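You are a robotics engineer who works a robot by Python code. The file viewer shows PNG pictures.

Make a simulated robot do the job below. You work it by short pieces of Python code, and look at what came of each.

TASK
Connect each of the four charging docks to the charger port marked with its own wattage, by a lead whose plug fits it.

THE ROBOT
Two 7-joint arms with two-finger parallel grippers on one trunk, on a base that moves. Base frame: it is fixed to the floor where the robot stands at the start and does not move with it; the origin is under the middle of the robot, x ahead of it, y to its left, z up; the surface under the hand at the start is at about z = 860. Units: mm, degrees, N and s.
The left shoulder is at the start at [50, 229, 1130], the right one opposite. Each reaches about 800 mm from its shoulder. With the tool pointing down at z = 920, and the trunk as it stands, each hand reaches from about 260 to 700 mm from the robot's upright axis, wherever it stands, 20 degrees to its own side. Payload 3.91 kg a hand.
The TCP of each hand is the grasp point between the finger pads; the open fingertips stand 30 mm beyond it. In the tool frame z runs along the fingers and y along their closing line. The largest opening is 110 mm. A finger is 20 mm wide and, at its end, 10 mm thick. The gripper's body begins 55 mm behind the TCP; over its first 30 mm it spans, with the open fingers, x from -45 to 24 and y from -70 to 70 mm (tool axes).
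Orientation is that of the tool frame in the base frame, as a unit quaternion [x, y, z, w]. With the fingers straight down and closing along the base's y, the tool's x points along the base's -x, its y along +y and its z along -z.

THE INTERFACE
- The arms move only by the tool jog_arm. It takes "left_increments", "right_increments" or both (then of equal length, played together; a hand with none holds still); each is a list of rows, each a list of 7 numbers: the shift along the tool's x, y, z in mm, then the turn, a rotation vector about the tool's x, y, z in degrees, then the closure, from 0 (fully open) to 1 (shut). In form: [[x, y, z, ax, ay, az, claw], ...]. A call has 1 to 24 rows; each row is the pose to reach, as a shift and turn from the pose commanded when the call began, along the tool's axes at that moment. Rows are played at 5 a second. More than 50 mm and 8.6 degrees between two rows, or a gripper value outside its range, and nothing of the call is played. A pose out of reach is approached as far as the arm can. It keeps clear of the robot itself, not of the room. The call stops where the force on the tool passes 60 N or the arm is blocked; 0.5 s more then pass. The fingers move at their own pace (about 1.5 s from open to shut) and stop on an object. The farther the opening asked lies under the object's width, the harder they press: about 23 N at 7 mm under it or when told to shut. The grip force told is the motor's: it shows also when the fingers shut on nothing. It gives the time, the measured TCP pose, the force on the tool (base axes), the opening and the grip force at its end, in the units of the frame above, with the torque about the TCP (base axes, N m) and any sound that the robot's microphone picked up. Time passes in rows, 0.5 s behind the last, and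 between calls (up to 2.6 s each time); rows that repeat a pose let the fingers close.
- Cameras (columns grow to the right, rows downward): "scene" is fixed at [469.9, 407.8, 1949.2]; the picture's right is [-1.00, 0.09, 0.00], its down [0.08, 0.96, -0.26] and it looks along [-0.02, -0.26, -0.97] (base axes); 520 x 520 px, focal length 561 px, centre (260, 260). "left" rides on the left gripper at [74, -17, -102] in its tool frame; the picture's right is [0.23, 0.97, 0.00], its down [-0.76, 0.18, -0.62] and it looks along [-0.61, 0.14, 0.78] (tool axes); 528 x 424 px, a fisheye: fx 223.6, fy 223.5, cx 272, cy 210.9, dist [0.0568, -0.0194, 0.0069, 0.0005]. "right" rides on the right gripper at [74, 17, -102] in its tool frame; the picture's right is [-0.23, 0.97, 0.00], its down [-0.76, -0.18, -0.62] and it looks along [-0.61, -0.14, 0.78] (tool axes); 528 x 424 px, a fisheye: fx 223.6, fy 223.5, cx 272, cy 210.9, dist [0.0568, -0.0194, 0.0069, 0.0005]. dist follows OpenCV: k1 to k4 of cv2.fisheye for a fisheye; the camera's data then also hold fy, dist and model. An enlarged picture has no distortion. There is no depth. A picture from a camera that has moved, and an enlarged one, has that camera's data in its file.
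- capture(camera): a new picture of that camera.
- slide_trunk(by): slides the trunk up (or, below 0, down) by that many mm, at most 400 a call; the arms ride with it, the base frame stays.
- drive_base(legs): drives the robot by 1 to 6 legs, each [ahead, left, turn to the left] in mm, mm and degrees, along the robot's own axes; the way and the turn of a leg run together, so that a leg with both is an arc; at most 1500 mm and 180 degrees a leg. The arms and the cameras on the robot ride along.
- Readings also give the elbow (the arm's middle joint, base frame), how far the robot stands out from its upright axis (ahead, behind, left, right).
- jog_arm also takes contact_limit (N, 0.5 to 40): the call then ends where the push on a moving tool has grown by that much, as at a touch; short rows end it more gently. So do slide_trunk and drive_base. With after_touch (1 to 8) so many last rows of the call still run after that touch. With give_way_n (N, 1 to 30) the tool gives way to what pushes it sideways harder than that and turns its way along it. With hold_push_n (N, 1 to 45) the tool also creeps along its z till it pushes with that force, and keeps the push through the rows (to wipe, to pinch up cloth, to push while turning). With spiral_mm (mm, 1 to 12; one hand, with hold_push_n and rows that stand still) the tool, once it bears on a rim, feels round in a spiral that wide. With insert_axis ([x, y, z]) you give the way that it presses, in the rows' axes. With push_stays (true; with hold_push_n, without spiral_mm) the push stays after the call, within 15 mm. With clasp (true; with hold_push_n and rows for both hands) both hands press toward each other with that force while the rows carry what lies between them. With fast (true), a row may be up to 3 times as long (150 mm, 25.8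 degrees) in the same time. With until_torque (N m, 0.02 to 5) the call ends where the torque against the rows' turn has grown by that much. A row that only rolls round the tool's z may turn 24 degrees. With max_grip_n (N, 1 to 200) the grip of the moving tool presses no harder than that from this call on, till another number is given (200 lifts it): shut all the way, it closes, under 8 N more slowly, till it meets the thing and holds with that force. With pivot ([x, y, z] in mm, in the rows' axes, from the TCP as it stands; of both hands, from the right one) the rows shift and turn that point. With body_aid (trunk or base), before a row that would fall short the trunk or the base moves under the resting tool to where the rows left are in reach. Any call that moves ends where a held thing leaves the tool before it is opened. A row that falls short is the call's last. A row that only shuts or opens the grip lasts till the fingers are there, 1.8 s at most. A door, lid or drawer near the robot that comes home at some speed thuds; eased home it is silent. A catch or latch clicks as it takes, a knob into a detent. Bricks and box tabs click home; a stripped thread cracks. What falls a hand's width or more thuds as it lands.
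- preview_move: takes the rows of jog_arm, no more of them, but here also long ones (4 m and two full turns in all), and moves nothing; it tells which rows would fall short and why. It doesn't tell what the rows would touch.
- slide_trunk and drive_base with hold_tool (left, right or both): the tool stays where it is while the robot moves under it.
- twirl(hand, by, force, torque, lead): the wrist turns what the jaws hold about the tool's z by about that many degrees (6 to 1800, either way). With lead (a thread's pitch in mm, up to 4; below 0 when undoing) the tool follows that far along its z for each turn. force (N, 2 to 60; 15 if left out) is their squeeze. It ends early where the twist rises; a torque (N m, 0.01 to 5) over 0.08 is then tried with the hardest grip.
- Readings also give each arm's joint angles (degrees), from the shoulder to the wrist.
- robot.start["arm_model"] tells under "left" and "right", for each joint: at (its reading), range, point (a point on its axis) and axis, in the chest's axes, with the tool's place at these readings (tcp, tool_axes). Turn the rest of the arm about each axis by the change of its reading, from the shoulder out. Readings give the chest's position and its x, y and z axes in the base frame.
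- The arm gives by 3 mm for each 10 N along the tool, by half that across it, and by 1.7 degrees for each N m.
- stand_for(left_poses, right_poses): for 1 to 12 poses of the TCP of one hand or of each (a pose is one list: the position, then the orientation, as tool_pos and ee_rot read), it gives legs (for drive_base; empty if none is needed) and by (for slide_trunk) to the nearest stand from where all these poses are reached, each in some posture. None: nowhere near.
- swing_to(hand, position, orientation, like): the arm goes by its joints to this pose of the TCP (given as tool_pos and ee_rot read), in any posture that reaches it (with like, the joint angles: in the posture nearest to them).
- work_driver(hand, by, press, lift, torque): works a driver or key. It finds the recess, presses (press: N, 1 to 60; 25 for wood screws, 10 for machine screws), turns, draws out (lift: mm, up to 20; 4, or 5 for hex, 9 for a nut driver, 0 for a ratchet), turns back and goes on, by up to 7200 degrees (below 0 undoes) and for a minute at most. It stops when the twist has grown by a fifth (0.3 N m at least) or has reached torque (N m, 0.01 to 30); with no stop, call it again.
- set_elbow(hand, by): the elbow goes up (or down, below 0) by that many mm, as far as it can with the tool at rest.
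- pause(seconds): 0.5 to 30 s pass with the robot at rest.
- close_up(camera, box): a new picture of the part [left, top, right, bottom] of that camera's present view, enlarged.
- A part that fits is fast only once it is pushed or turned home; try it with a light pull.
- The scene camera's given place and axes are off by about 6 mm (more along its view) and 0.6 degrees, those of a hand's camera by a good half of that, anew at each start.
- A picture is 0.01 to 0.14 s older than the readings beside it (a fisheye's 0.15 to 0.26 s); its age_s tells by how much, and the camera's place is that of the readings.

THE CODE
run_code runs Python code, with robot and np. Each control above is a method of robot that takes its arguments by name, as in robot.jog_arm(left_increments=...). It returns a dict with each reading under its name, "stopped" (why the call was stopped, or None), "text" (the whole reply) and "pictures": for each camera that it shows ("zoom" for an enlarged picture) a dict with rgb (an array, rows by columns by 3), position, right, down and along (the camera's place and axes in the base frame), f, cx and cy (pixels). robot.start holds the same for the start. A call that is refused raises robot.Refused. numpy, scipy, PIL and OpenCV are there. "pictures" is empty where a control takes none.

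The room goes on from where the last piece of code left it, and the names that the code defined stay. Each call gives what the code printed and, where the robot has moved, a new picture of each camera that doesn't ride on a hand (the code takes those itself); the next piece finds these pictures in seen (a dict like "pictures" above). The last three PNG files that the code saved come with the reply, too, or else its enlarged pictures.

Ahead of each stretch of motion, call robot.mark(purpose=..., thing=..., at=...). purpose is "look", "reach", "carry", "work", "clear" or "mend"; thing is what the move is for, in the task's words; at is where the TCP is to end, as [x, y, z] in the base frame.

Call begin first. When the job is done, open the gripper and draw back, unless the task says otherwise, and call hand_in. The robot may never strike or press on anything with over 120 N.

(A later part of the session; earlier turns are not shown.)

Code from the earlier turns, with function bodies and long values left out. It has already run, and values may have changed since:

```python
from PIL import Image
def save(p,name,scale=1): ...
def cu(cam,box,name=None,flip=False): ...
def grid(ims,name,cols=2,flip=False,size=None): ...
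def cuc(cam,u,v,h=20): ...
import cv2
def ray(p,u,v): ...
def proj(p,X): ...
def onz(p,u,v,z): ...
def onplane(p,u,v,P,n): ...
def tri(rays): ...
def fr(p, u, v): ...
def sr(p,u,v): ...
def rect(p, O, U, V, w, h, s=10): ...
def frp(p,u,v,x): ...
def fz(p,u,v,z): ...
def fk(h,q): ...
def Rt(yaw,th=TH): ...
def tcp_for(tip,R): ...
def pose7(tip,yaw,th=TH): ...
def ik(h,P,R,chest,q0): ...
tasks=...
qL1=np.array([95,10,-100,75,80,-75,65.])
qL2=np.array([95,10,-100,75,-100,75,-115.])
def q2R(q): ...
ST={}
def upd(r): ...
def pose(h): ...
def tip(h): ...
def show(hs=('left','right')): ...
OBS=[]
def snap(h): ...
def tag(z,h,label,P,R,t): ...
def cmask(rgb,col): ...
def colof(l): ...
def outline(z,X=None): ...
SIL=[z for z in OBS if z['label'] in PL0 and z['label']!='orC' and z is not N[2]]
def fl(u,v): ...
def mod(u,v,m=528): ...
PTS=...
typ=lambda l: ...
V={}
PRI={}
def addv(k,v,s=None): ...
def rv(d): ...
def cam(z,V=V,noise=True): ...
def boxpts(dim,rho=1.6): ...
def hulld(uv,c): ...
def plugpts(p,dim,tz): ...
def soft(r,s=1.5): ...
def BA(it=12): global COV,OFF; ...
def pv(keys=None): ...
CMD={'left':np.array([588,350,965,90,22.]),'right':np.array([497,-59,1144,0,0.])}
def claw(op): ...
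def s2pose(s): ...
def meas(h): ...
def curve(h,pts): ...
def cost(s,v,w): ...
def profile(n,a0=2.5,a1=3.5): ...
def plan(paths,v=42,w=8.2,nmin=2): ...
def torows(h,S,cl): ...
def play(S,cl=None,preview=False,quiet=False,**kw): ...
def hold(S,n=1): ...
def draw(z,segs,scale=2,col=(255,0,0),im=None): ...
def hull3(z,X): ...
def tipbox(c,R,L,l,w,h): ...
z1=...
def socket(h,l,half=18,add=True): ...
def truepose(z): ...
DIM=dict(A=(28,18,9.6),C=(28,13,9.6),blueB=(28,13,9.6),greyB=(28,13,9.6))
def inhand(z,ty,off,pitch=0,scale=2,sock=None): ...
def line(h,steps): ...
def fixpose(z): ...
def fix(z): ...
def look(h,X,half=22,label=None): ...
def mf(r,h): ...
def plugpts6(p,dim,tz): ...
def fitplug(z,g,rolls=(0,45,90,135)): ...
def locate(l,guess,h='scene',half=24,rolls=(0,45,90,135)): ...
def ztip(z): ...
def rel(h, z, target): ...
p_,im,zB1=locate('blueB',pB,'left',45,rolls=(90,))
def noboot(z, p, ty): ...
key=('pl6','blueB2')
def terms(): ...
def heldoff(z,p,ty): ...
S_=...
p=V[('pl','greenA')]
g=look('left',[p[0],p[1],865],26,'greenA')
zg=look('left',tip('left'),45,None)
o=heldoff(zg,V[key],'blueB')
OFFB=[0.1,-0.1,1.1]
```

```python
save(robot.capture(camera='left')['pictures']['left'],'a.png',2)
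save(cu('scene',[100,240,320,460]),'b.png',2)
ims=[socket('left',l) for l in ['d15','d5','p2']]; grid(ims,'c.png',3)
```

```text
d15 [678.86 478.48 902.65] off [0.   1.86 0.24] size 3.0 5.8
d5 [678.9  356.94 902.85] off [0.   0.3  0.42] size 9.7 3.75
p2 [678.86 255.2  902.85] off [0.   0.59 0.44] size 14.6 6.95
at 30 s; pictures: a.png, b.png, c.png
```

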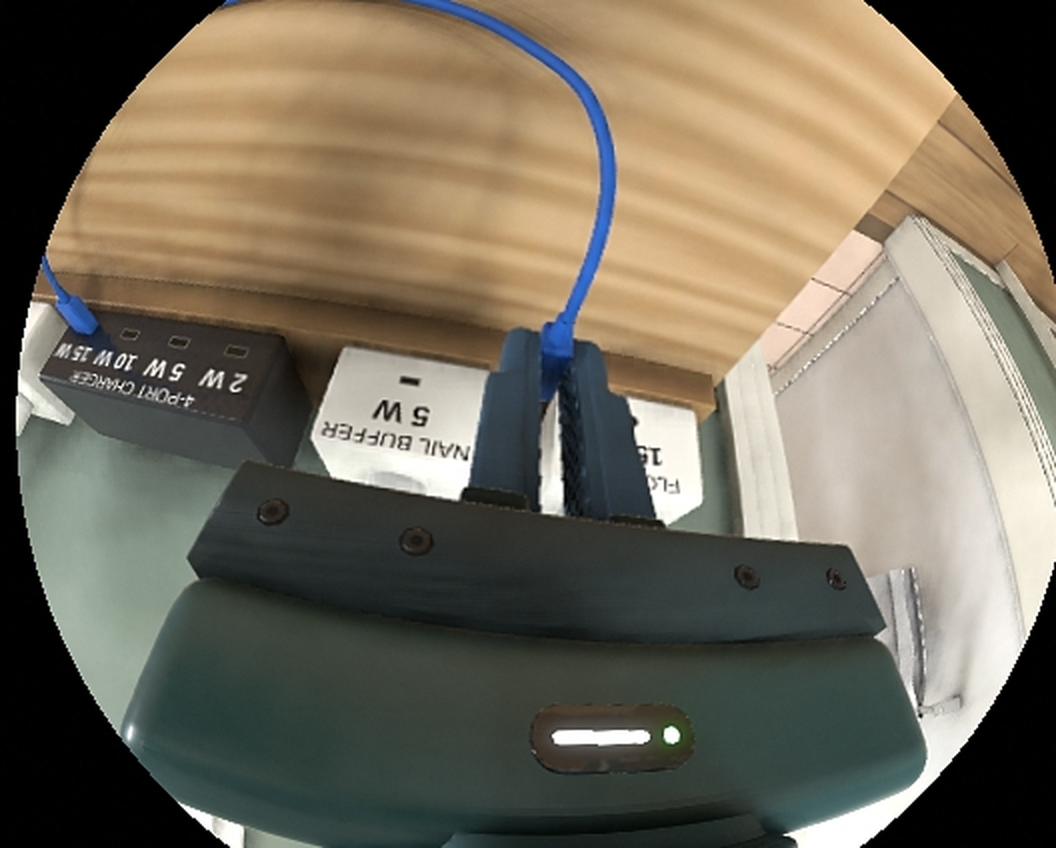

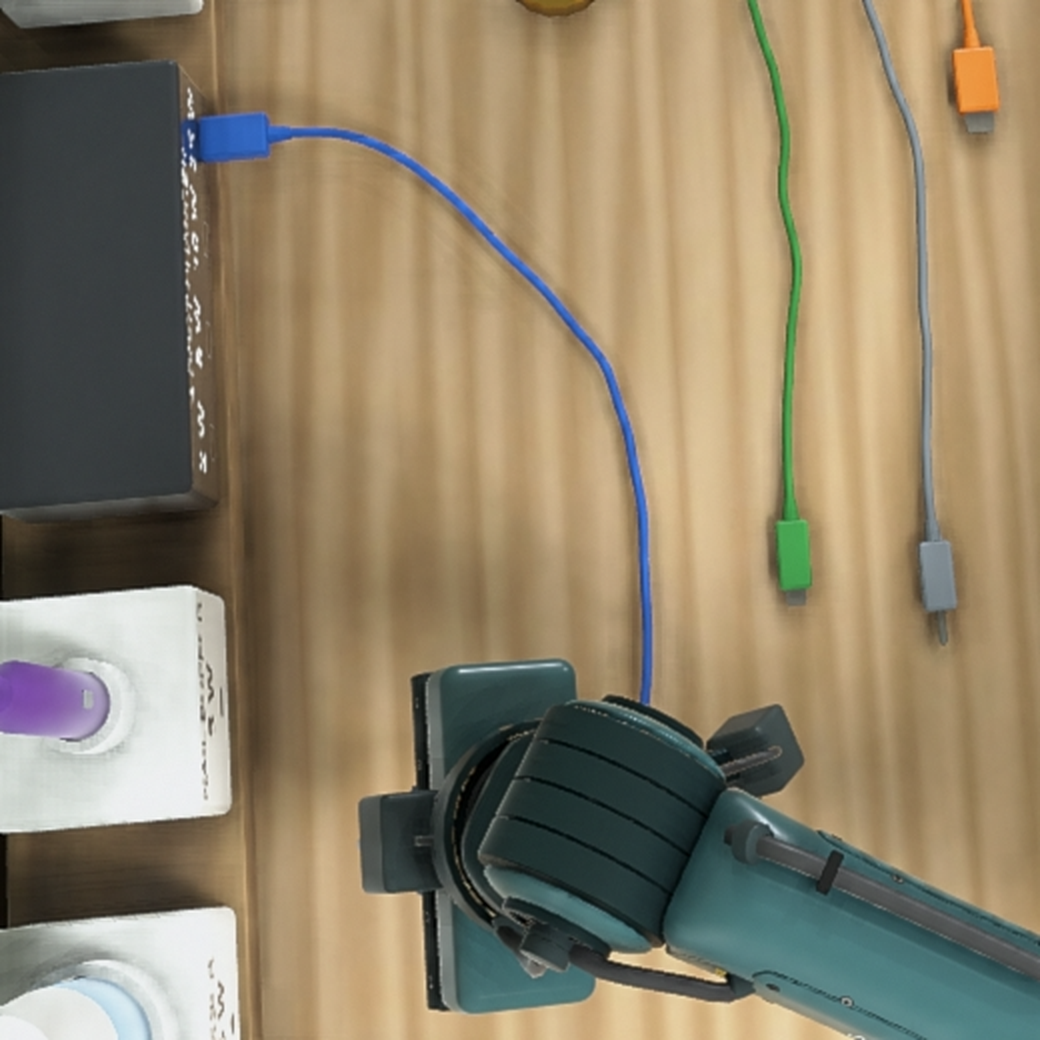

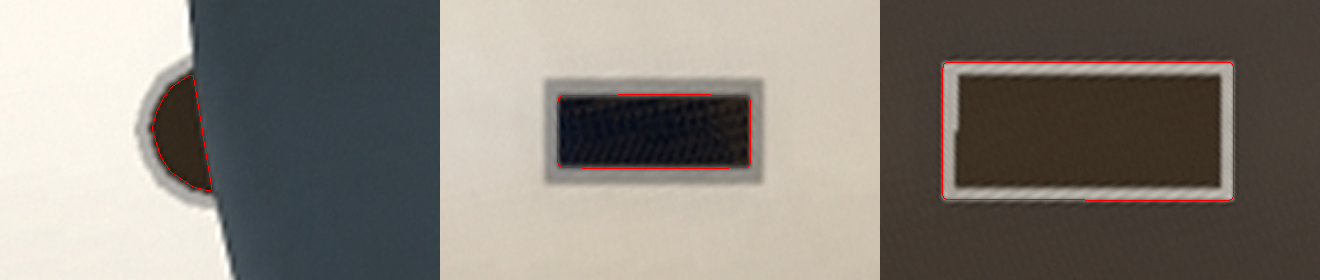

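```python
z,l,uv=PTS[-3]; assert l=='d15'; PTS[-3]=(z,l,proj(cam(z),V[('so','d15')]+[0,0.03,0.47])); zc=z
ims=[socket('left',l) for l in ['p5','p10']]
BA(); print(ztip(zc),CMD['left']); pv([('so','d15'),'line'])
s=V[('so','d15')]
tg=rel('left',zc,[s[0]-14-9.5-15,s[1]-OFFB[1],s[2]-OFFB[2],0,22]); print(tg)
robot.mark(purpose='carry',thing='blue lead, pin plug to the 15 W dock',at=[629,477,929])
r=play(plan({'left':[[608,tg[1]-4,tg[2]+2,tg[3],tg[4]],tg]},v=24))
```

```text
p5 [678.85 213.39 902.88] off [0.   0.77 0.45] size 14.55 6.9
p10 [678.85 171.58 902.89] off [0.   0.96 0.45] size 14.6 6.9
cost 250.5445273176707 step 0.00846170245555888
[599.9  415.12 935.09  -0.14  21.81] [600. 415. 935.   0.  22.]
('so', 'd15') [679.01 476.61 902.41] +- [0.38 0.41 0.46]
line [678.87 902.42   0.03  41.99] +- [0.27 0.45 0.06 0.07]
[640.61 476.58 901.22   0.14  22.19]
["left joints allow a turn about the tool's z of: [190.0, -150.0]"]
t 32.1 stopped: None
left tip [641.01 475.46 900.81] yaw 0.2 th 22.1 roll -0.2 F [-0.4, -0.6, 0.0] T [-0.01, 0.02, -0.02] open 8.9 grip 22.9 q [  97   70 -104   86   86  -61   18]
   meas-cmd [ 0.4  -1.12 -0.41  0.06 -0.04]
at 32 s; pictures: scene, 195_zoom.png, 197_zoom.png
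```

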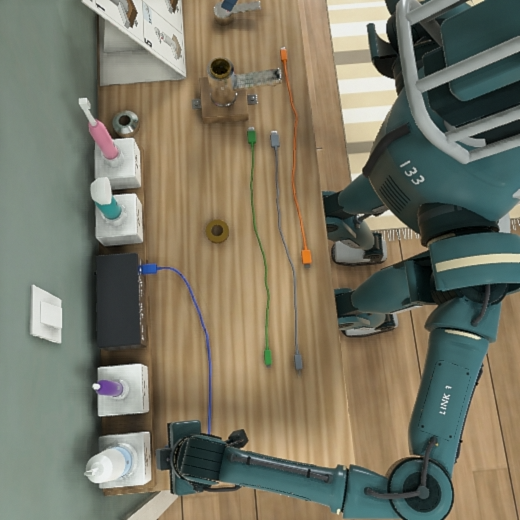

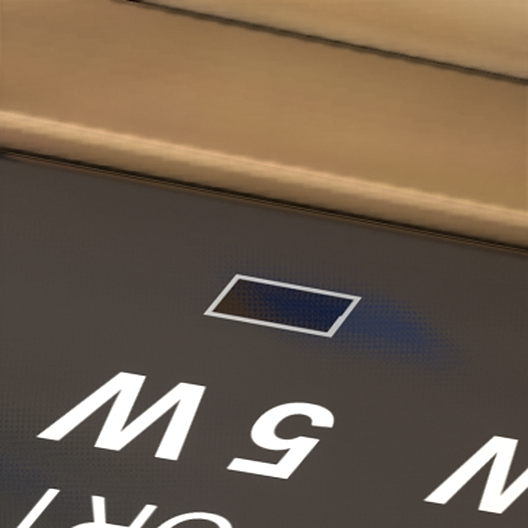

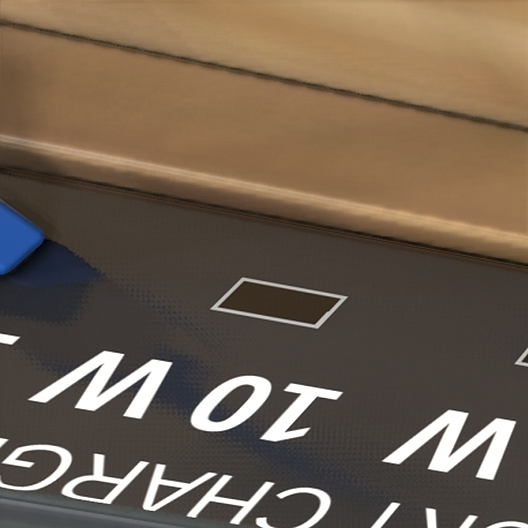

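```python
ims=[socket('left',l) for l in ['d5','p2','p5']]
z1=look('left',tip('left')+[15,0,0],45,None)
BA(); print(ztip(z1),CMD['left']); a,T=inhand(z1,'blueB',OFFB,sock='d15'); a.save('a.png'); grid(ims,'b.png',3)
```

```text
d5 [678.98 357.16 904.78] off [0.   0.53 2.35] size 9.55 3.7
p2 [678.9  256.96 904.73] off [0.   2.36 2.31] size 14.4 6.8
p5 [678.88 215.62 904.67] off [0.   3.01 2.25] size 14.55 7.1
cost 268.8738713699912 step 0.007894761127418267
[640.01 475.56 900.09   0.16  22.22] [640.61 476.58 901.22   0.14  22.19]
socket - plug tip [15.76  0.68  1.5 ]
at 32 s; pictures: a.png, b.png
```

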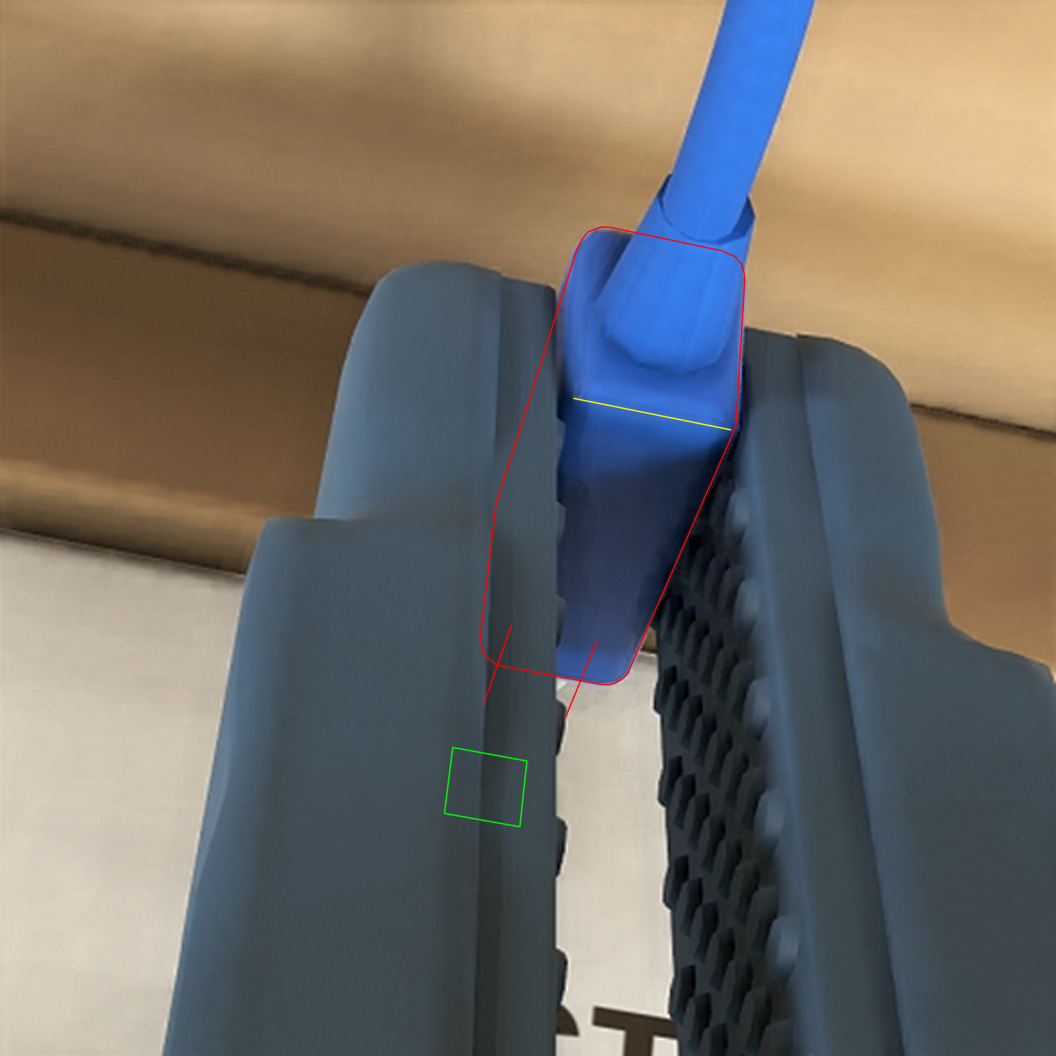

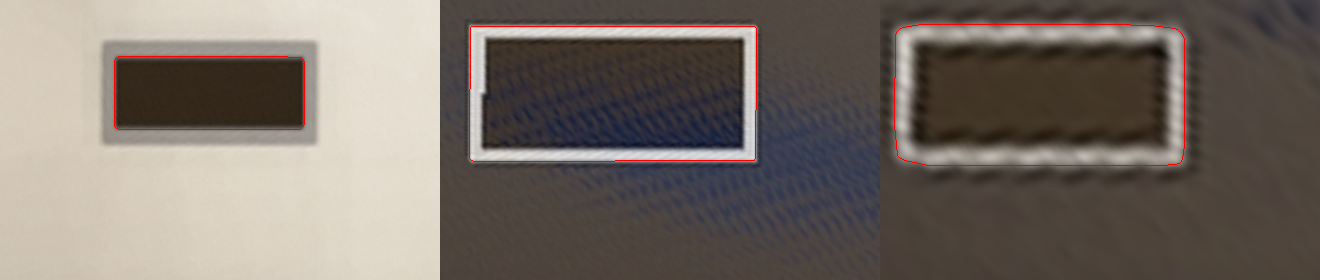

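```python
k=('n','left',z1['t']); print(V[k],np.sqrt(np.diag(COV)[OFF[k]:OFF[k]+6]),z1['P']+30*z1['R'][:,2])
for kk in PRI:
    if kk[0]=='n' and PRI[kk][1][0]==.5 and PRI[kk][1][2]==.5: PRI[kk]=(np.zeros(6),np.array([.7]*3+[.08]*3))
BA(); print(ztip(z1),V[k]); 
zw=look('left',V[('so','d15')]+[0,0,8],85,None)
def ticks(im,s,w,h,step=10):
    im=np.array(im)
    for a in np.arange(-(w//2//step)*step,w/2,step): 
        x=int(round((w*s-1)/2+a*s)); im[::4,x]=(255,0,0)
    for b in np.arange(-(h//2//step)*step,h/2,step):
        y=int(round((h*s-1)/2+b*s)); im[y,::4]=(255,0,0)
    return Image.fromarray(im)
ticks(rect(cam(zw),V[('so','d15')],[0,-1,0],[0,0,-1],104,54,12),12,104,54).save('a.png')
zo=[z for z,l,uv in PTS if l=='d15' and z['hand']=='left']
grid([ticks(rect(cam(z),V[('so','d15')],[0,-1,0],[0,0,-1],104,54,8),8,104,54) for z in zo],'b.png',2); print([z['t'] for z in zo])
```

```text
[-1.25  0.42 -0.97 -0.01  0.04 -0.11] [0.37 0.33 0.29 0.06 0.08 0.07] [641.28 475.17 901.07]
cost 253.19491966411394 step 0.04993823424411158
[639.7  475.69 900.13   0.19  22.23] [-1.57  0.54 -0.94 -0.02  0.02 -0.07]
[0, 6.3, 13.0, 30.4]
at 32 s; pictures: a.png, b.png
```

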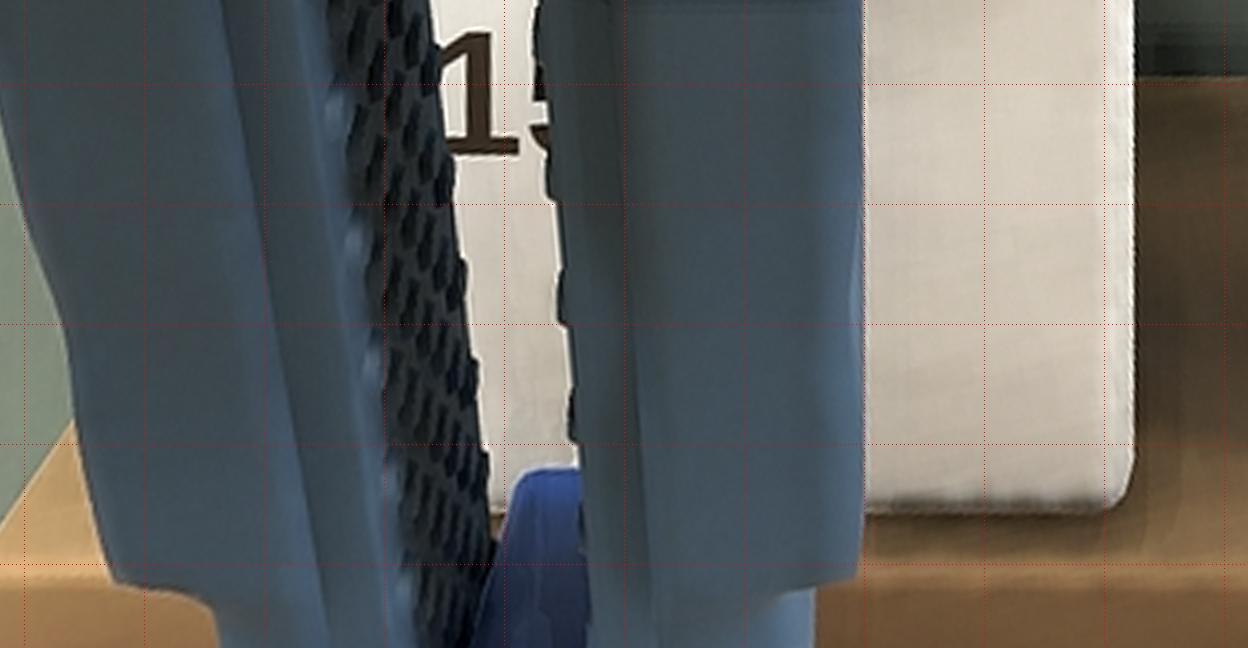

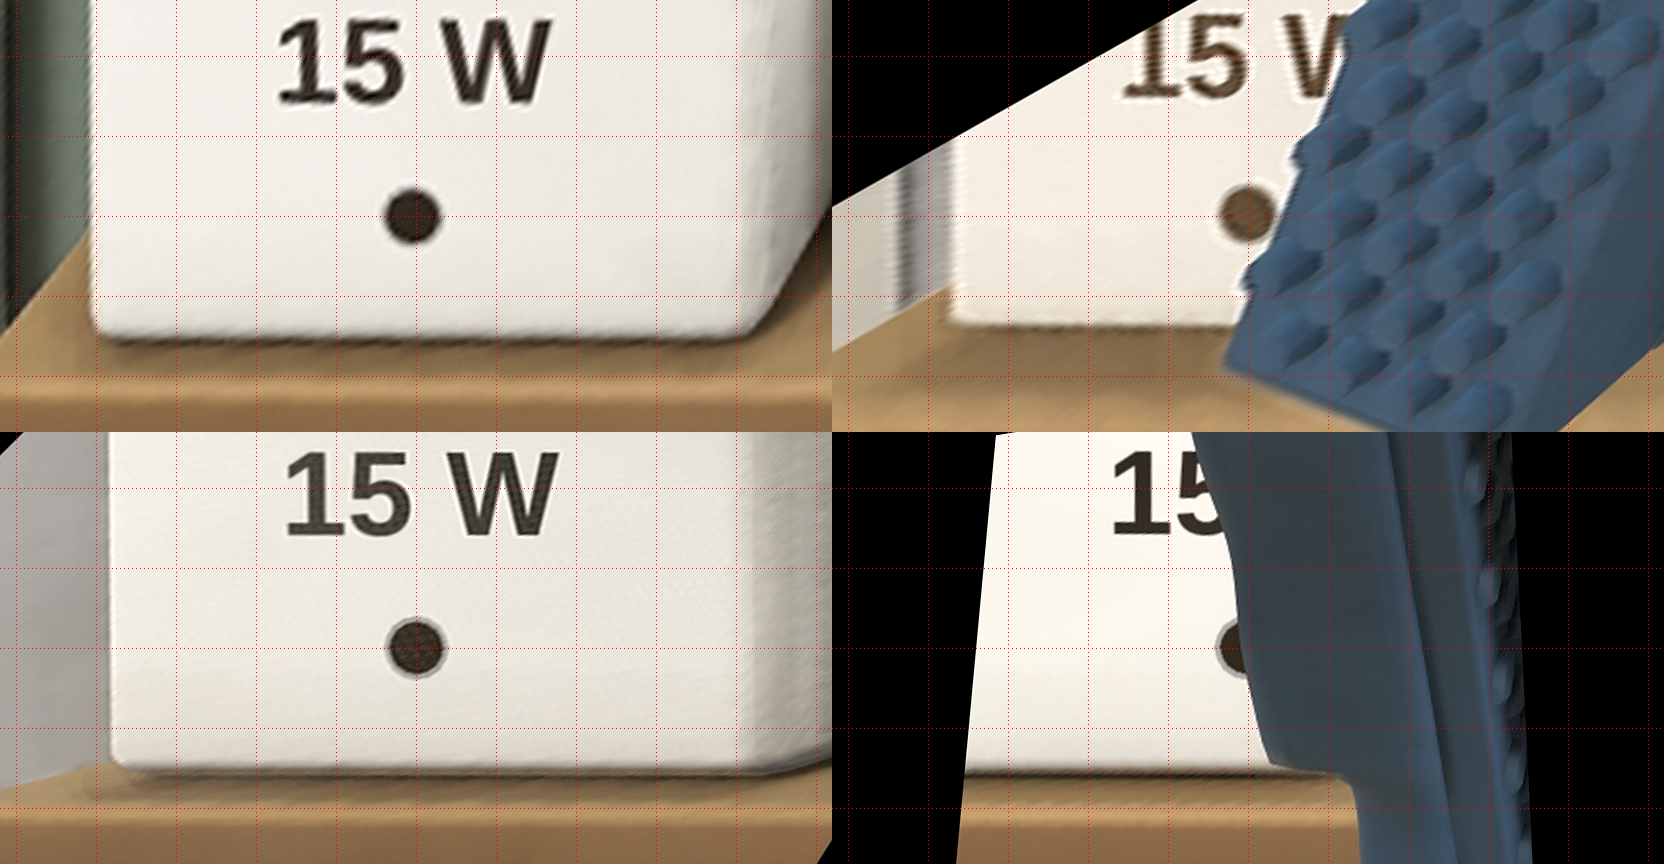

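```python
robot.mark(purpose='work',thing='blue lead, pin plug into the 15 W dock',at=[654,477,929])
dy,dz=-0.3,1.3
S_=line('left',[[2.5,dy,dz*.8]]+[[x,dy,dz] for x in [7,11,13.5,15.5,17,18.5,20,21]])
r=play(S_,contact_limit=7)
```

```text
["left joints allow a turn about the tool's z of: [180.0, -150.0]"]
t 34.1 stopped: None
left tip [660.74 477.83 901.24] yaw 0.3 th 21.8 roll -0.1 F [-4.9, 0.4, -1.3] T [0.0, 0.16, 0.0] open 8.9 grip 23.1 q [  96   66 -104   80   88  -62   16]
   meas-cmd [-0.88  1.55 -1.28  0.2  -0.4 ]
at 34 s; pictures: scene
```

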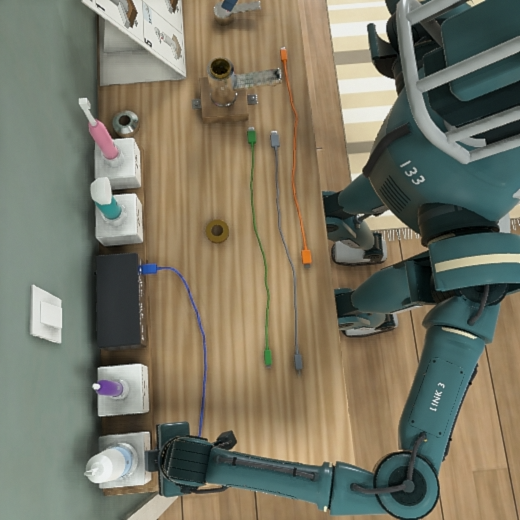

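```python
ims=[socket('left',l) for l in ['d5','p2']]
z1=look('left',tip('left')+[15,0,0],45,None)
BA(); print(ztip(z1),CMD['left']); a,T=inhand(z1,'blueB',OFFB,sock='d15'); a.save('a.png')
zw=look('left',V[('so','d15')]+[0,0,8],85,None)
ticks(rect(cam(zw),V[('so','d15')],[0,-1,0],[0,0,-1],104,54,12),12,104,54).save('b.png')
```

```text
d5 [679.14 358.54 903.16] off [0.   2.28 0.33] size 9.65 3.75
p2 [679.03 257.26 903.04] off [0.   2.86 0.26] size 14.55 7.15
cost 260.8756738491081 step 0.0032048193827290817
[659.56 476.78 901.49   0.29  21.77] [661.61 476.28 902.52   0.14  22.19]
socket - plug tip [-3.38  0.04  0.08]
at 34 s; pictures: a.png, b.png
```

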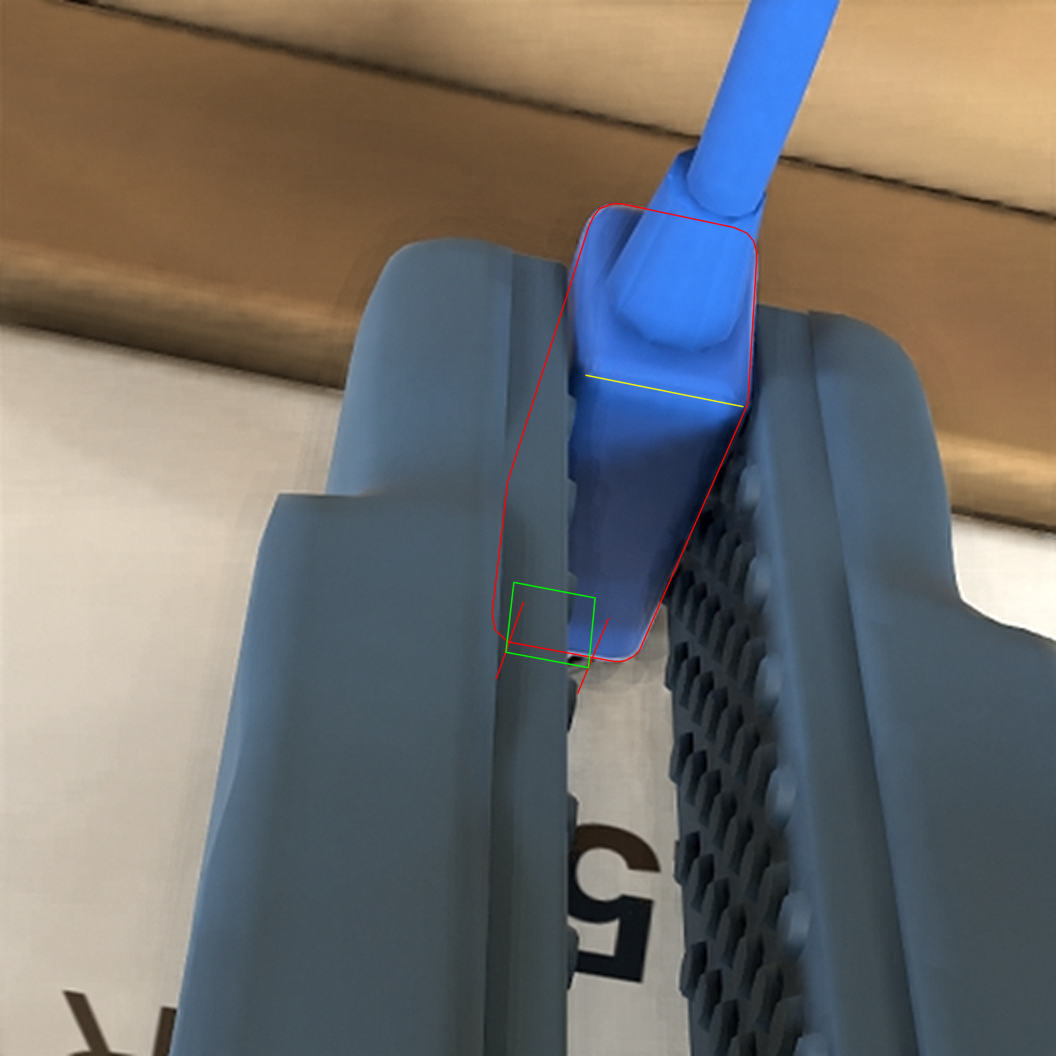

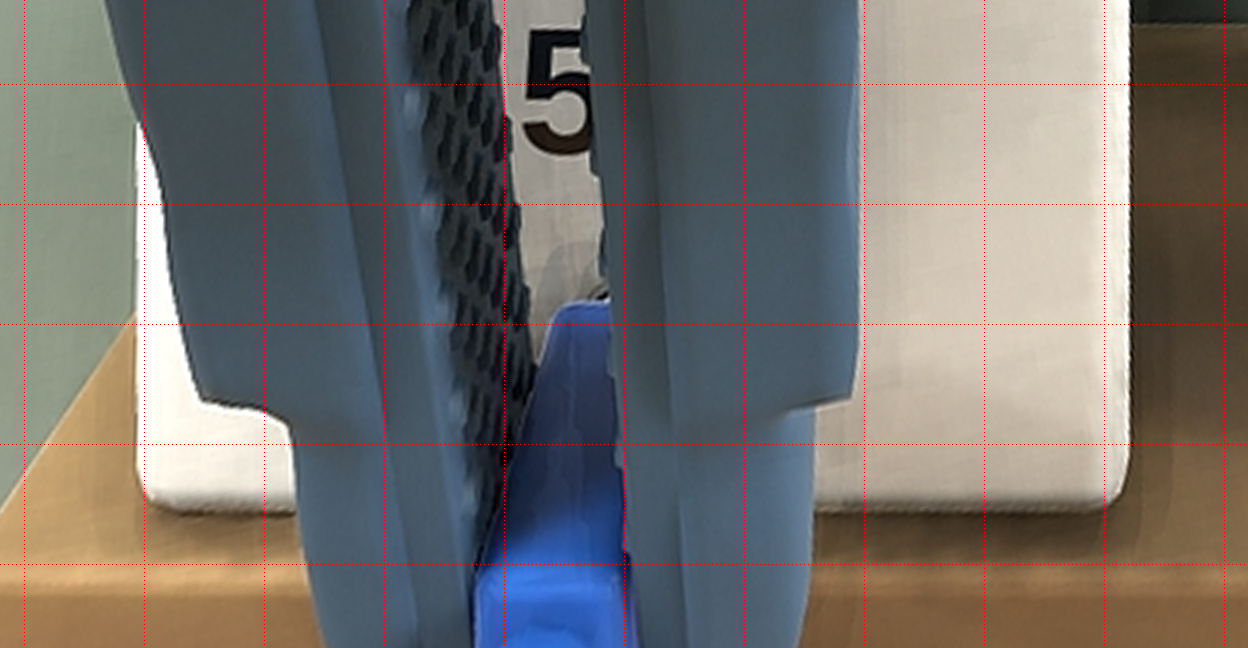

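```python
r=play(hold(line('left',[[x,0,-0.2] for x in [2,4,6,7.5,8.7,9.6]]),2),contact_limit=13); print(mf(r,'left'))
snapped='snap' in r['text'] or 'click' in r['text']
if snapped and not r['stopped']:
    robot.mark(purpose='work',thing='blue lead, light pull on the pin plug',at=[654,477,929])
    r=play(hold(line('left',[[-3.5,0,0],[-6.0,0,0],[-6.8,0,0]]),2)); print(mf(r,'left'))
```

```text
["left joints allow a turn about the tool's z of: [180.0, -150.0]", 'heard: snap']
t 35.9 stopped: None
left tip [664.75 476.93 903.43] yaw 0.3 th 21.2 roll -0.1 F [-15.6, 0.1, -0.4] T [-0.06, 0.34, -0.02] open 8.9 grip 23.0 q [  96   64 -103   78   89  -62   15]
   meas-cmd [-6.46  0.65  1.11  0.2  -0.98]
[-15.31, -0.67, -0.73]
["left joints allow a turn about the tool's z of: [180.0, -150.0]"]
t 37.0 stopped: None
left tip [664.81 476.89 903.21] yaw 0.4 th 22.1 roll 0.0 F [0.1, 1.5, -2.4] T [0.04, 0.08, 0.01] open 8.9 grip 22.8 q [  96   65 -103   79   88  -61   16]
   meas-cmd [ 0.4   0.61  0.89  0.22 -0.04]
[0.01, 1.71, -2.55]
at 37 s; pictures: scene
```

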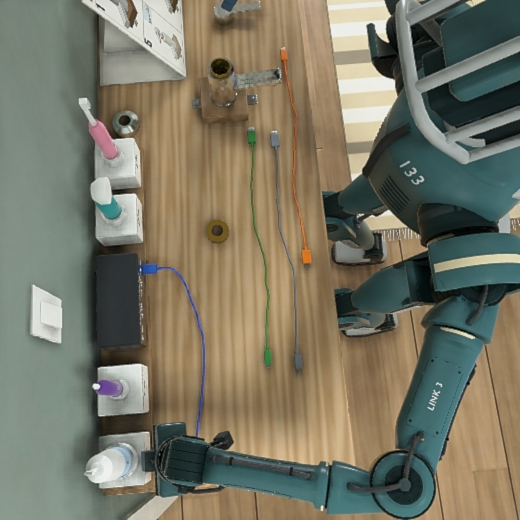

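```python
ims=[socket('left',l) for l in ['d5','p2']]
z1=look('left',tip('left')+[15,0,0],45,None)
BA(); print(ztip(z1),CMD['left']); a,T=inhand(z1,'blueB',OFFB,sock='d15'); a.save('a.png')
save(cu('scene',[120,420,180,480]),'b.png',1)
```

```text
d5 [679.52 355.92 902.54] off [ 0.   -0.77 -0.07] size 9.85 3.75
p2 [679.36 252.77 902.45] off [ 0.   -1.89 -0.12] size 14.85 7.25
cost 265.20954157707104 step 0.0032287308391360644
[665.22 477.19 901.91   0.42  22.14] [664.41 476.28 902.32   0.14  22.19]
socket - plug tip [-9.16 -0.47 -0.44]
at 37 s; pictures: a.png, b.png
```

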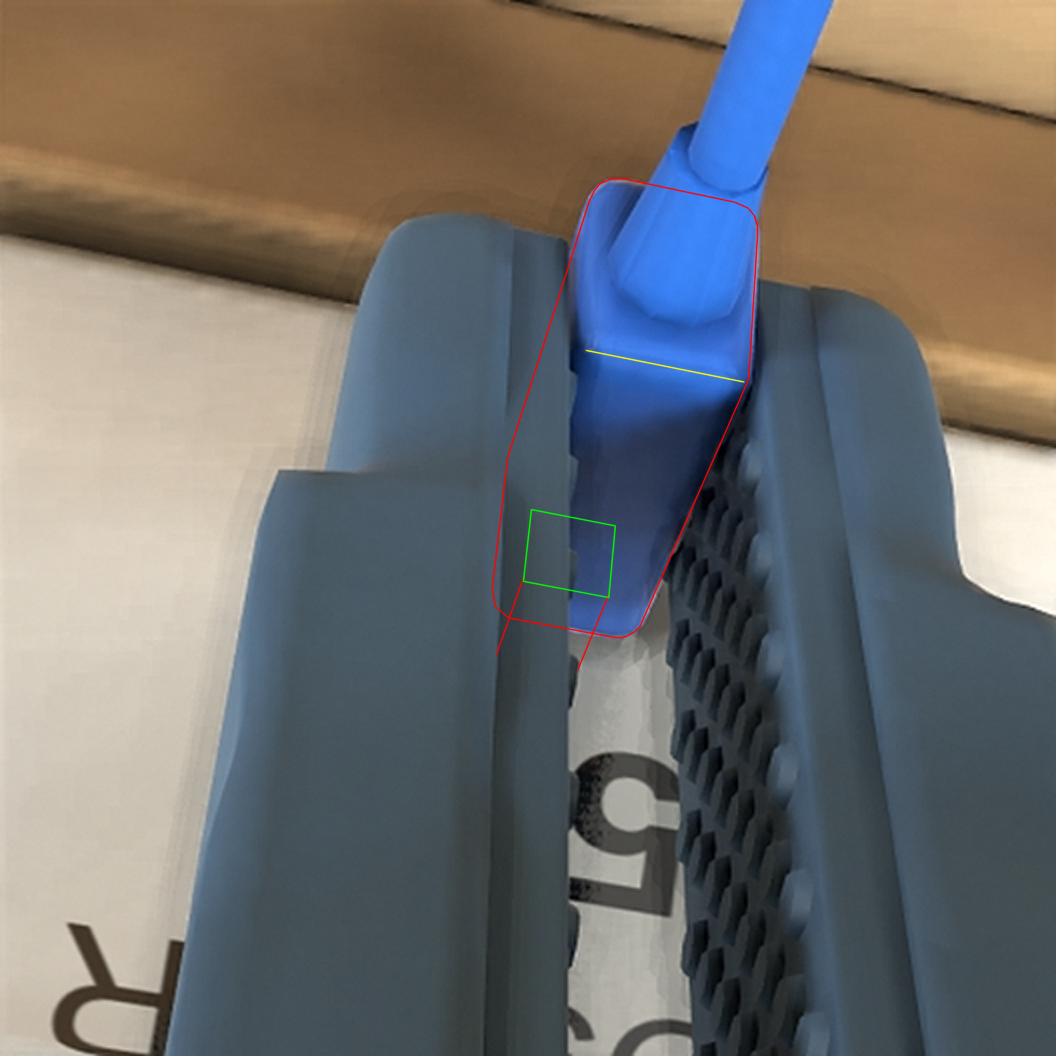

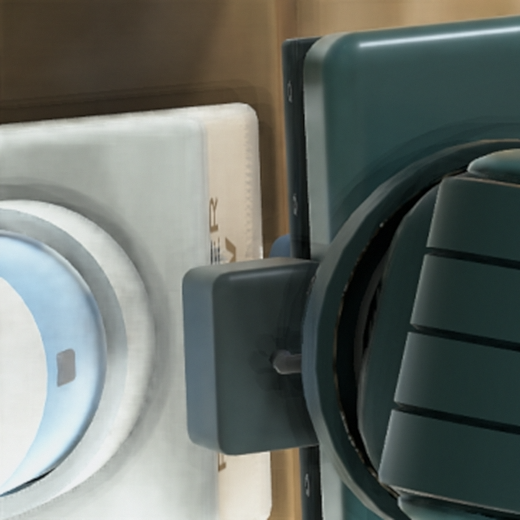

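```python
r=play(hold(line('left',[[-1.1,0.3,-0.4]]),2)); print(mf(r,'left'))
tasks.update(greenA=([440,-155.4,865],-90.7),greenC=([448.6,316.6,865],89.1),greyA=([390.8,-142.7,865],-89.5),greyB=([390.4,330,865],90.4),orA=([351.7,122.3,865],89.7),orC=([352,-110,865],-90),
  **{l:([670,V[('so',l)][1],903],0) for l in ['p2','p5','p10','d2','d5','d10']})
def marg(h,nm,base):
    tp,yaw=tasks[nm]; R=Rt(yaw); q,e,m,el=ik(h,tcp_for(tp,R),R,np.array(base,float),qL1 if h=='left' else qL2)
    return f"{nm}:{(m if e<1 else -e):4.0f}"
for base in [(90,25,1130),(90,75,1130),(90,125,1130),(90,25,1230),(90,75,1230),(90,125,1230),(50,75,1130),(50,125,1130),(50,-50,1130),(50,-50,1230),(90,-50,1230),(20,-20,1200)]:
    print(base,'L',' '.join(marg('left',n,base) for n in ['greenC','d5','greyB','d2','greyA','p2','orA','p10']),'| R',' '.join(marg('right',n,base) for n in ['greenA','p5','greyA','p2','orC','d10']))
```

```text
["left joints allow a turn about the tool's z of: [180.0, -150.0]"]
t 37.7 stopped: None
left tip [666.17 478.48 901.98] yaw 0.3 th 22.5 roll -0.2 F [3.4, 1.0, -1.6] T [0.04, -0.01, 0.05] open 8.9 grip 22.9 q [  96   65 -103   80   88  -61   16]
   meas-cmd [2.86 1.89 0.06 0.17 0.3 ]
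[2.77, 1.36, -2.28]
(90, 25, 1130) L greenC:  12 d5:  43 greyB:   6 d2:  11 greyA:  23 p2:  41 orA:   0 p10:  39 | R greenA:  23 p5: -18 greyA:  14 p2: -45 orC:  12 d10:  33
(90, 75, 1130) L greenC:   4 d5:  42 greyB:   0 d2:  -6 greyA:  14 p2:  40 orA:  -6 p10:  39 | R greenA:  19 p5:   6 greyA:  10 p2: -13 orC:   6 d10:  41
(90, 125, 1130) L greenC:   0 d5:  41 greyB: -19 d2: -38 greyA:   5 p2:  39 orA: -18 p10:  38 | R greenA:  17 p5:  17 greyA:   7 p2:   8 orC:   1 d10:  43
(90, 25, 1230) L greenC:  15 d5:  50 greyB:  12 d2:   8 greyA:  24 p2:  46 orA: -39 p10:  43 | R greenA:  27 p5: -25 greyA:  22 p2: -52 orC:  19 d10:  31
(90, 75, 1230) L greenC:   8 d5:  48 greyB:   3 d2: -13 greyA:  15 p2:  44 orA: -47 p10:  42 | R greenA:  26 p5:   3 greyA:  18 p2: -20 orC:  14 d10:  39
(90, 125, 1230) L greenC:   2 d5:  46 greyB:   0 d2: -44 greyA:   5 p2:  43 orA: -50 p10:  40 | R greenA:  25 p5:  15 greyA:  15 p2:   5 orC:  10 d10:  46
(50, 75, 1130) L greenC:  10 d5:  43 greyB:   3 d2: -24 greyA:  15 p2:  41 orA:   0 p10:  40 | R greenA:  24 p5:  -7 greyA:  18 p2: -30 orC:  13 d10:  37
(50, 125, 1130) L greenC:   4 d5:  42 greyB:  -2 d2: -54 greyA:   5 p2:  40 orA:  -5 p10:  37 | R greenA:  22 p5:  11 greyA:  15 p2:  -2 orC:   9 d10:  44
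(50, -50, 1130) L greenC:  20 d5:  45 greyB:  16 d2:  21 greyA:  34 p2:  43 orA: -14 p10:  42 | R greenA:  27 p5: -82 greyA:  28 p2:-110 orC:  29 d10:  14
(50, -50, 1230) L greenC:  25 d5:  53 greyB:  23 d2:  19 greyA:  38 p2:  50 orA:  -4 p10:  47 | R greenA:  28 p5: -90 greyA:  28 p2:-118 orC:  28 d10:  11
(90, -50, 1230) L greenC:  23 d5:  53 greyB:  17 d2:  24 greyA:  34 p2:  49 orA: -19 p10:  46 | R greenA:  28 p5: -74 greyA:  28 p2:-103 orC:  27 d10:  17
(20, -20, 1200) L greenC:  23 d5:  50 greyB:  21 d2:   4 greyA:  32 p2:  48 orA:  -9 p10:  46 | R greenA:  27 p5: -81 greyA:  28 p2:-108 orC:  28 d10:  12
at 38 s; pictures: scene
```

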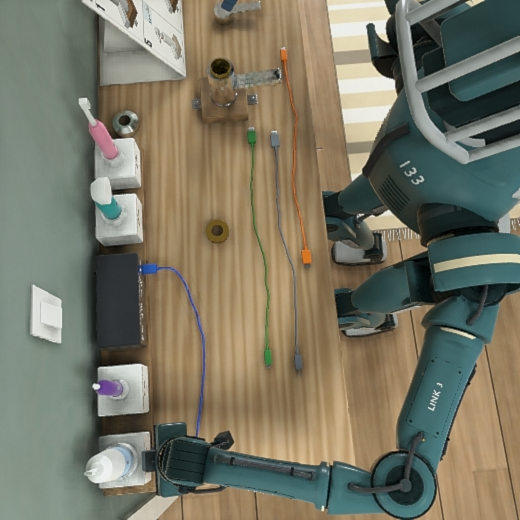

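```python
fR=robot.capture(camera='right')['pictures']['right']; save(fR,'a.png',2)
def addplug(h,l,half=26):
    p=V[('pl',l)]; X=[p[0],p[1],865]; g=look(h,X,half,l); outline(g,X); noboot(g,np.r_[p,0],typ(l)); g['nb']=1; SIL.append(g); return g
def showplug(g):
    l=g['label']; im=draw(g,[hull3(g,plugpts(V[('pl',l)],V[('dim',typ(l))],V['tz'][0]))],1)
    for p in g['c']: cv2.circle(im,(int(p[0]),int(p[1])),1,(255,255,0),-1)
    return Image.fromarray(im)
print([(l,proj(fR,V[('so',l)])) for l in ['d2','d10','p5']],[(l,proj(fR,[*V[('pl',l)][:2],865])) for l in ['greenA','greyA','orA']])
```

```text
[('d2', array([461.78, 111.77])), ('d10', array([508.44,  94.74])), ('p5', array([564.39,  75.32]))] [('greenA', array([401.04, -18.85])), ('greyA', array([397.97, -57.88])), ('orA', array([ 545.25, -111.14]))]
at 38 s; pictures: a.png
```

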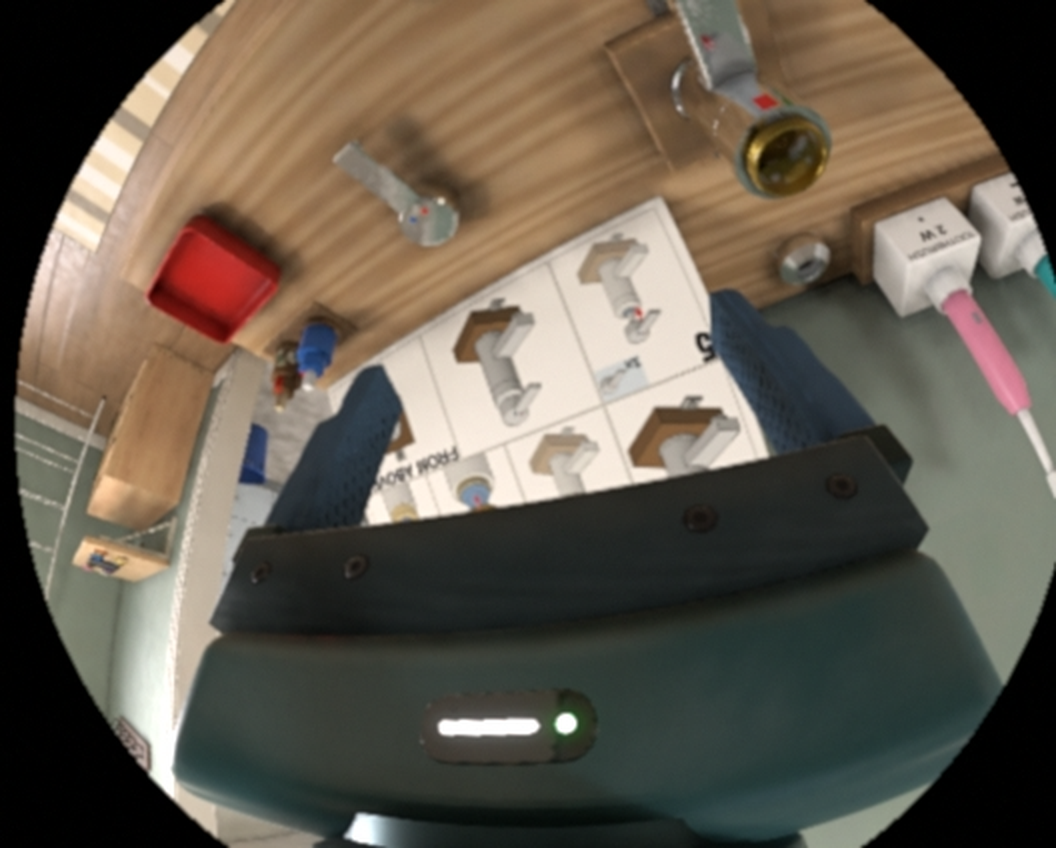

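```python
im=socket('right','d2',16); im.save('a.png'); BA(); zr=OBS[-1]; print(ztip(zr),CMD['right'])
gA,gC=V[('pl','greenA')],V[('pl','greenC')]; print(gA,gC,V['tz'])
S_=plan({'left':[[654,476.5,928,0,22],[590,440,975,20,22],[470,325,950,80,22],[gC[0],gC[1],900,gC[2],22],[gC[0],gC[1],866.5,gC[2],22]],
         'right':[[450,-290,1090,-45,22],[440,-150,1075,-85,22],[gA[0],gA[1]+3,960,gA[2],22],[gA[0],gA[1],900,gA[2],22],[gA[0],gA[1],867.5,gA[2],22]]})
print(np.c_[S_['left'],S_['right']]); r=play(S_,preview=True)
```

```text
d2 [678.81 -93.53 901.29] off [ 0.   -0.65 -1.36] size 4.7 4.65
cost 266.73494829970514 step 0.008231116986408889
[ 452.11 -369.57 1078.92  -19.88   21.9 ] [ 450. -370. 1080.  -20.   22.]
[ 441.01 -155.6   -91.03] [449.36 316.47  89.15] [859.85]
[[ 659.05  475.79  911.11    0.51   22.13  449.99 -363.63 1080.76  -21.99   22.  ]
 [ 643.09  468.64  930.54    4.32   22.04  449.87 -346.97 1082.42  -27.15   22.  ]
 [ 619.42  454.24  946.98   12.05   22.01  449.42 -321.77 1083.98  -34.86   22.  ]
 [ 598.29  439.35  955.84   20.01   22.    448.66 -295.54 1084.27  -42.81   22.  ]
 [ 578.98  424.36  960.36   27.97   22.    447.6  -269.06 1082.95  -50.75   22.  ]
 [ 560.9   409.3   961.88   35.92   22.    446.27 -242.46 1079.58  -58.69   22.  ]
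 [ 543.59  394.25  961.18   43.88   22.    444.69 -215.94 1073.34  -66.63   22.  ]
 [ 526.8   379.3   958.57   51.84   22.    442.98 -189.98 1062.39  -74.57   22.  ]
 [ 510.36  364.51  954.     59.79   22.    441.41 -166.11 1040.58  -82.51   22.  ]
 [ 494.1   350.04  947.09   67.75   22.    440.73 -153.47 1002.42  -88.13   22.  ]
 [ 477.81  336.21  936.48   75.71   22.    440.85 -153.    961.79  -90.1    22.  ]
 [ 461.65  323.95  917.93   83.45   22.    440.98 -154.47  922.22  -90.84   22.  ]
 [ 451.6   317.59  891.26   88.13   22.    441.01 -155.33  892.37  -91.02   22.  ]
 [ 449.5   316.53  873.14   89.09   22.    441.01 -155.58  874.13  -91.03   22.  ]
 [ 449.36  316.47  866.5    89.15   22.    441.01 -155.6   867.5   -91.03   22.  ]]
15 rows: every row is in reach
at 38 s; pictures: scene, a.png
```

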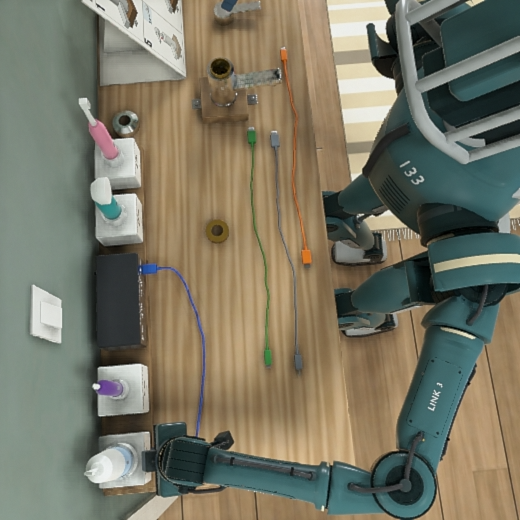

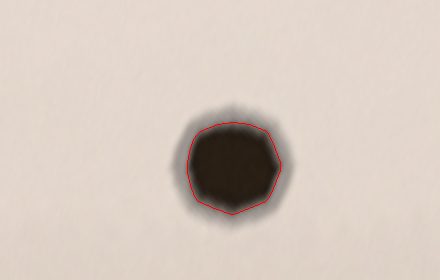

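```python
robot.mark(purpose='clear',thing='blue lead, pin plug',at=[654,477,929])
r=play({'left':CMD['left'][None]},{'left':claw(30)},quiet=True)
S_['right'][:,0]-=np.linspace(0,1,len(S_['right']))
robot.mark(purpose='reach',thing='green lead, both plugs',at=[449,305,893])
n=len(S_['right'])
r=play(S_,{'left':claw(30),'right':np.interp(np.arange(n),[0,8],[0.08,claw(36)])})
```

```text
["left joints allow a turn about the tool's z of: [180.0, -150.0]"]
["left joints allow a turn about the tool's z of: [330.0, -10.0]", "right joints allow a turn about the tool's z of: [180.0, -170.0]"]
t 42.0 stopped: None
left tip [450.11 314.51 865.97] yaw 89.2 th 21.9 roll -0.1 F [-0.7, 0.4, 1.4] T [-0.02, 0.0, 0.0] open 29.9 grip 0.0 q [  97   56 -111  126   77  -96  160]
right tip [ 439.76 -153.68  868.2 ] yaw -91.0 th 22.1 roll 0.1 F [0.9, 0.9, 0.2] T [0.0, 0.03, -0.01] open 35.7 grip 0.1 q [ 112   27 -126  121  -86   81   -2]
   meas-cmd [ 0.75 -1.96 -0.53  0.01 -0.06]
   meas-cmd [-0.25  1.92  0.7   0.06  0.09]
at 42 s; pictures: scene
```

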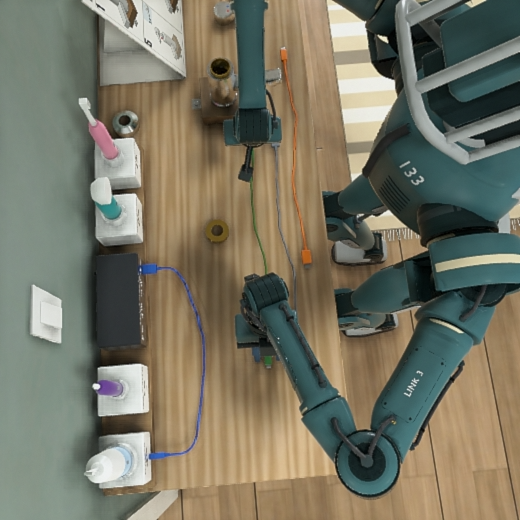

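```python
zL=addplug('left','greenC',45); zR=addplug('right','greenA',45)
g2=addplug('right','greyA',36)
ims=[socket('left','d5')]
BA(); pv([('m','left'),('m','right'),'tz',('dim','A'),('dim','C')])
oL=heldoff(zL,np.r_[V[('pl','greenC')],0],'C'); oR=heldoff(zR,np.r_[V[('pl','greenA')],0],'A')
print(ztip(zL),oL,V[('pl','greenC')]); print(ztip(zR),oR,V[('pl','greenA')])
grid([showplug(zL),showplug(zR),showplug(g2),ims[0]],'a.png')
```

```text
d5 [679.46 356.48 900.77] off [ 0.   -0.19 -1.8 ] size 9.85 3.7
cost 371.89928409482593 step 0.0601886236448349
('m', 'left') [ 0.25 -2.68  3.03 -0.29 -0.02  0.19] +- [0.22 0.16 0.41 0.04 0.07 0.04]
('m', 'right') [-2.15 -1.69  2.18 -0.52 -0.03  0.17] +- [0.25 0.18 0.42 0.06 0.08 0.06]
tz [859.63] +- [0.46]
('dim', 'A') [27.64 17.41  9.89] +- [0.14 0.08 0.13]
('dim', 'C') [27.74 13.1   9.73] +- [0.22 0.15 0.2 ]
[449.64 316.17 866.72  89.14  22.01] [ 0.21  0.28 -2.22] [449.37 316.39  89.24]
[ 440.58 -154.53  868.01  -91.01   22.1 ] [ 1.15  0.43 -3.44] [ 440.99 -155.7   -91.22]
at 42 s; pictures: a.png
```

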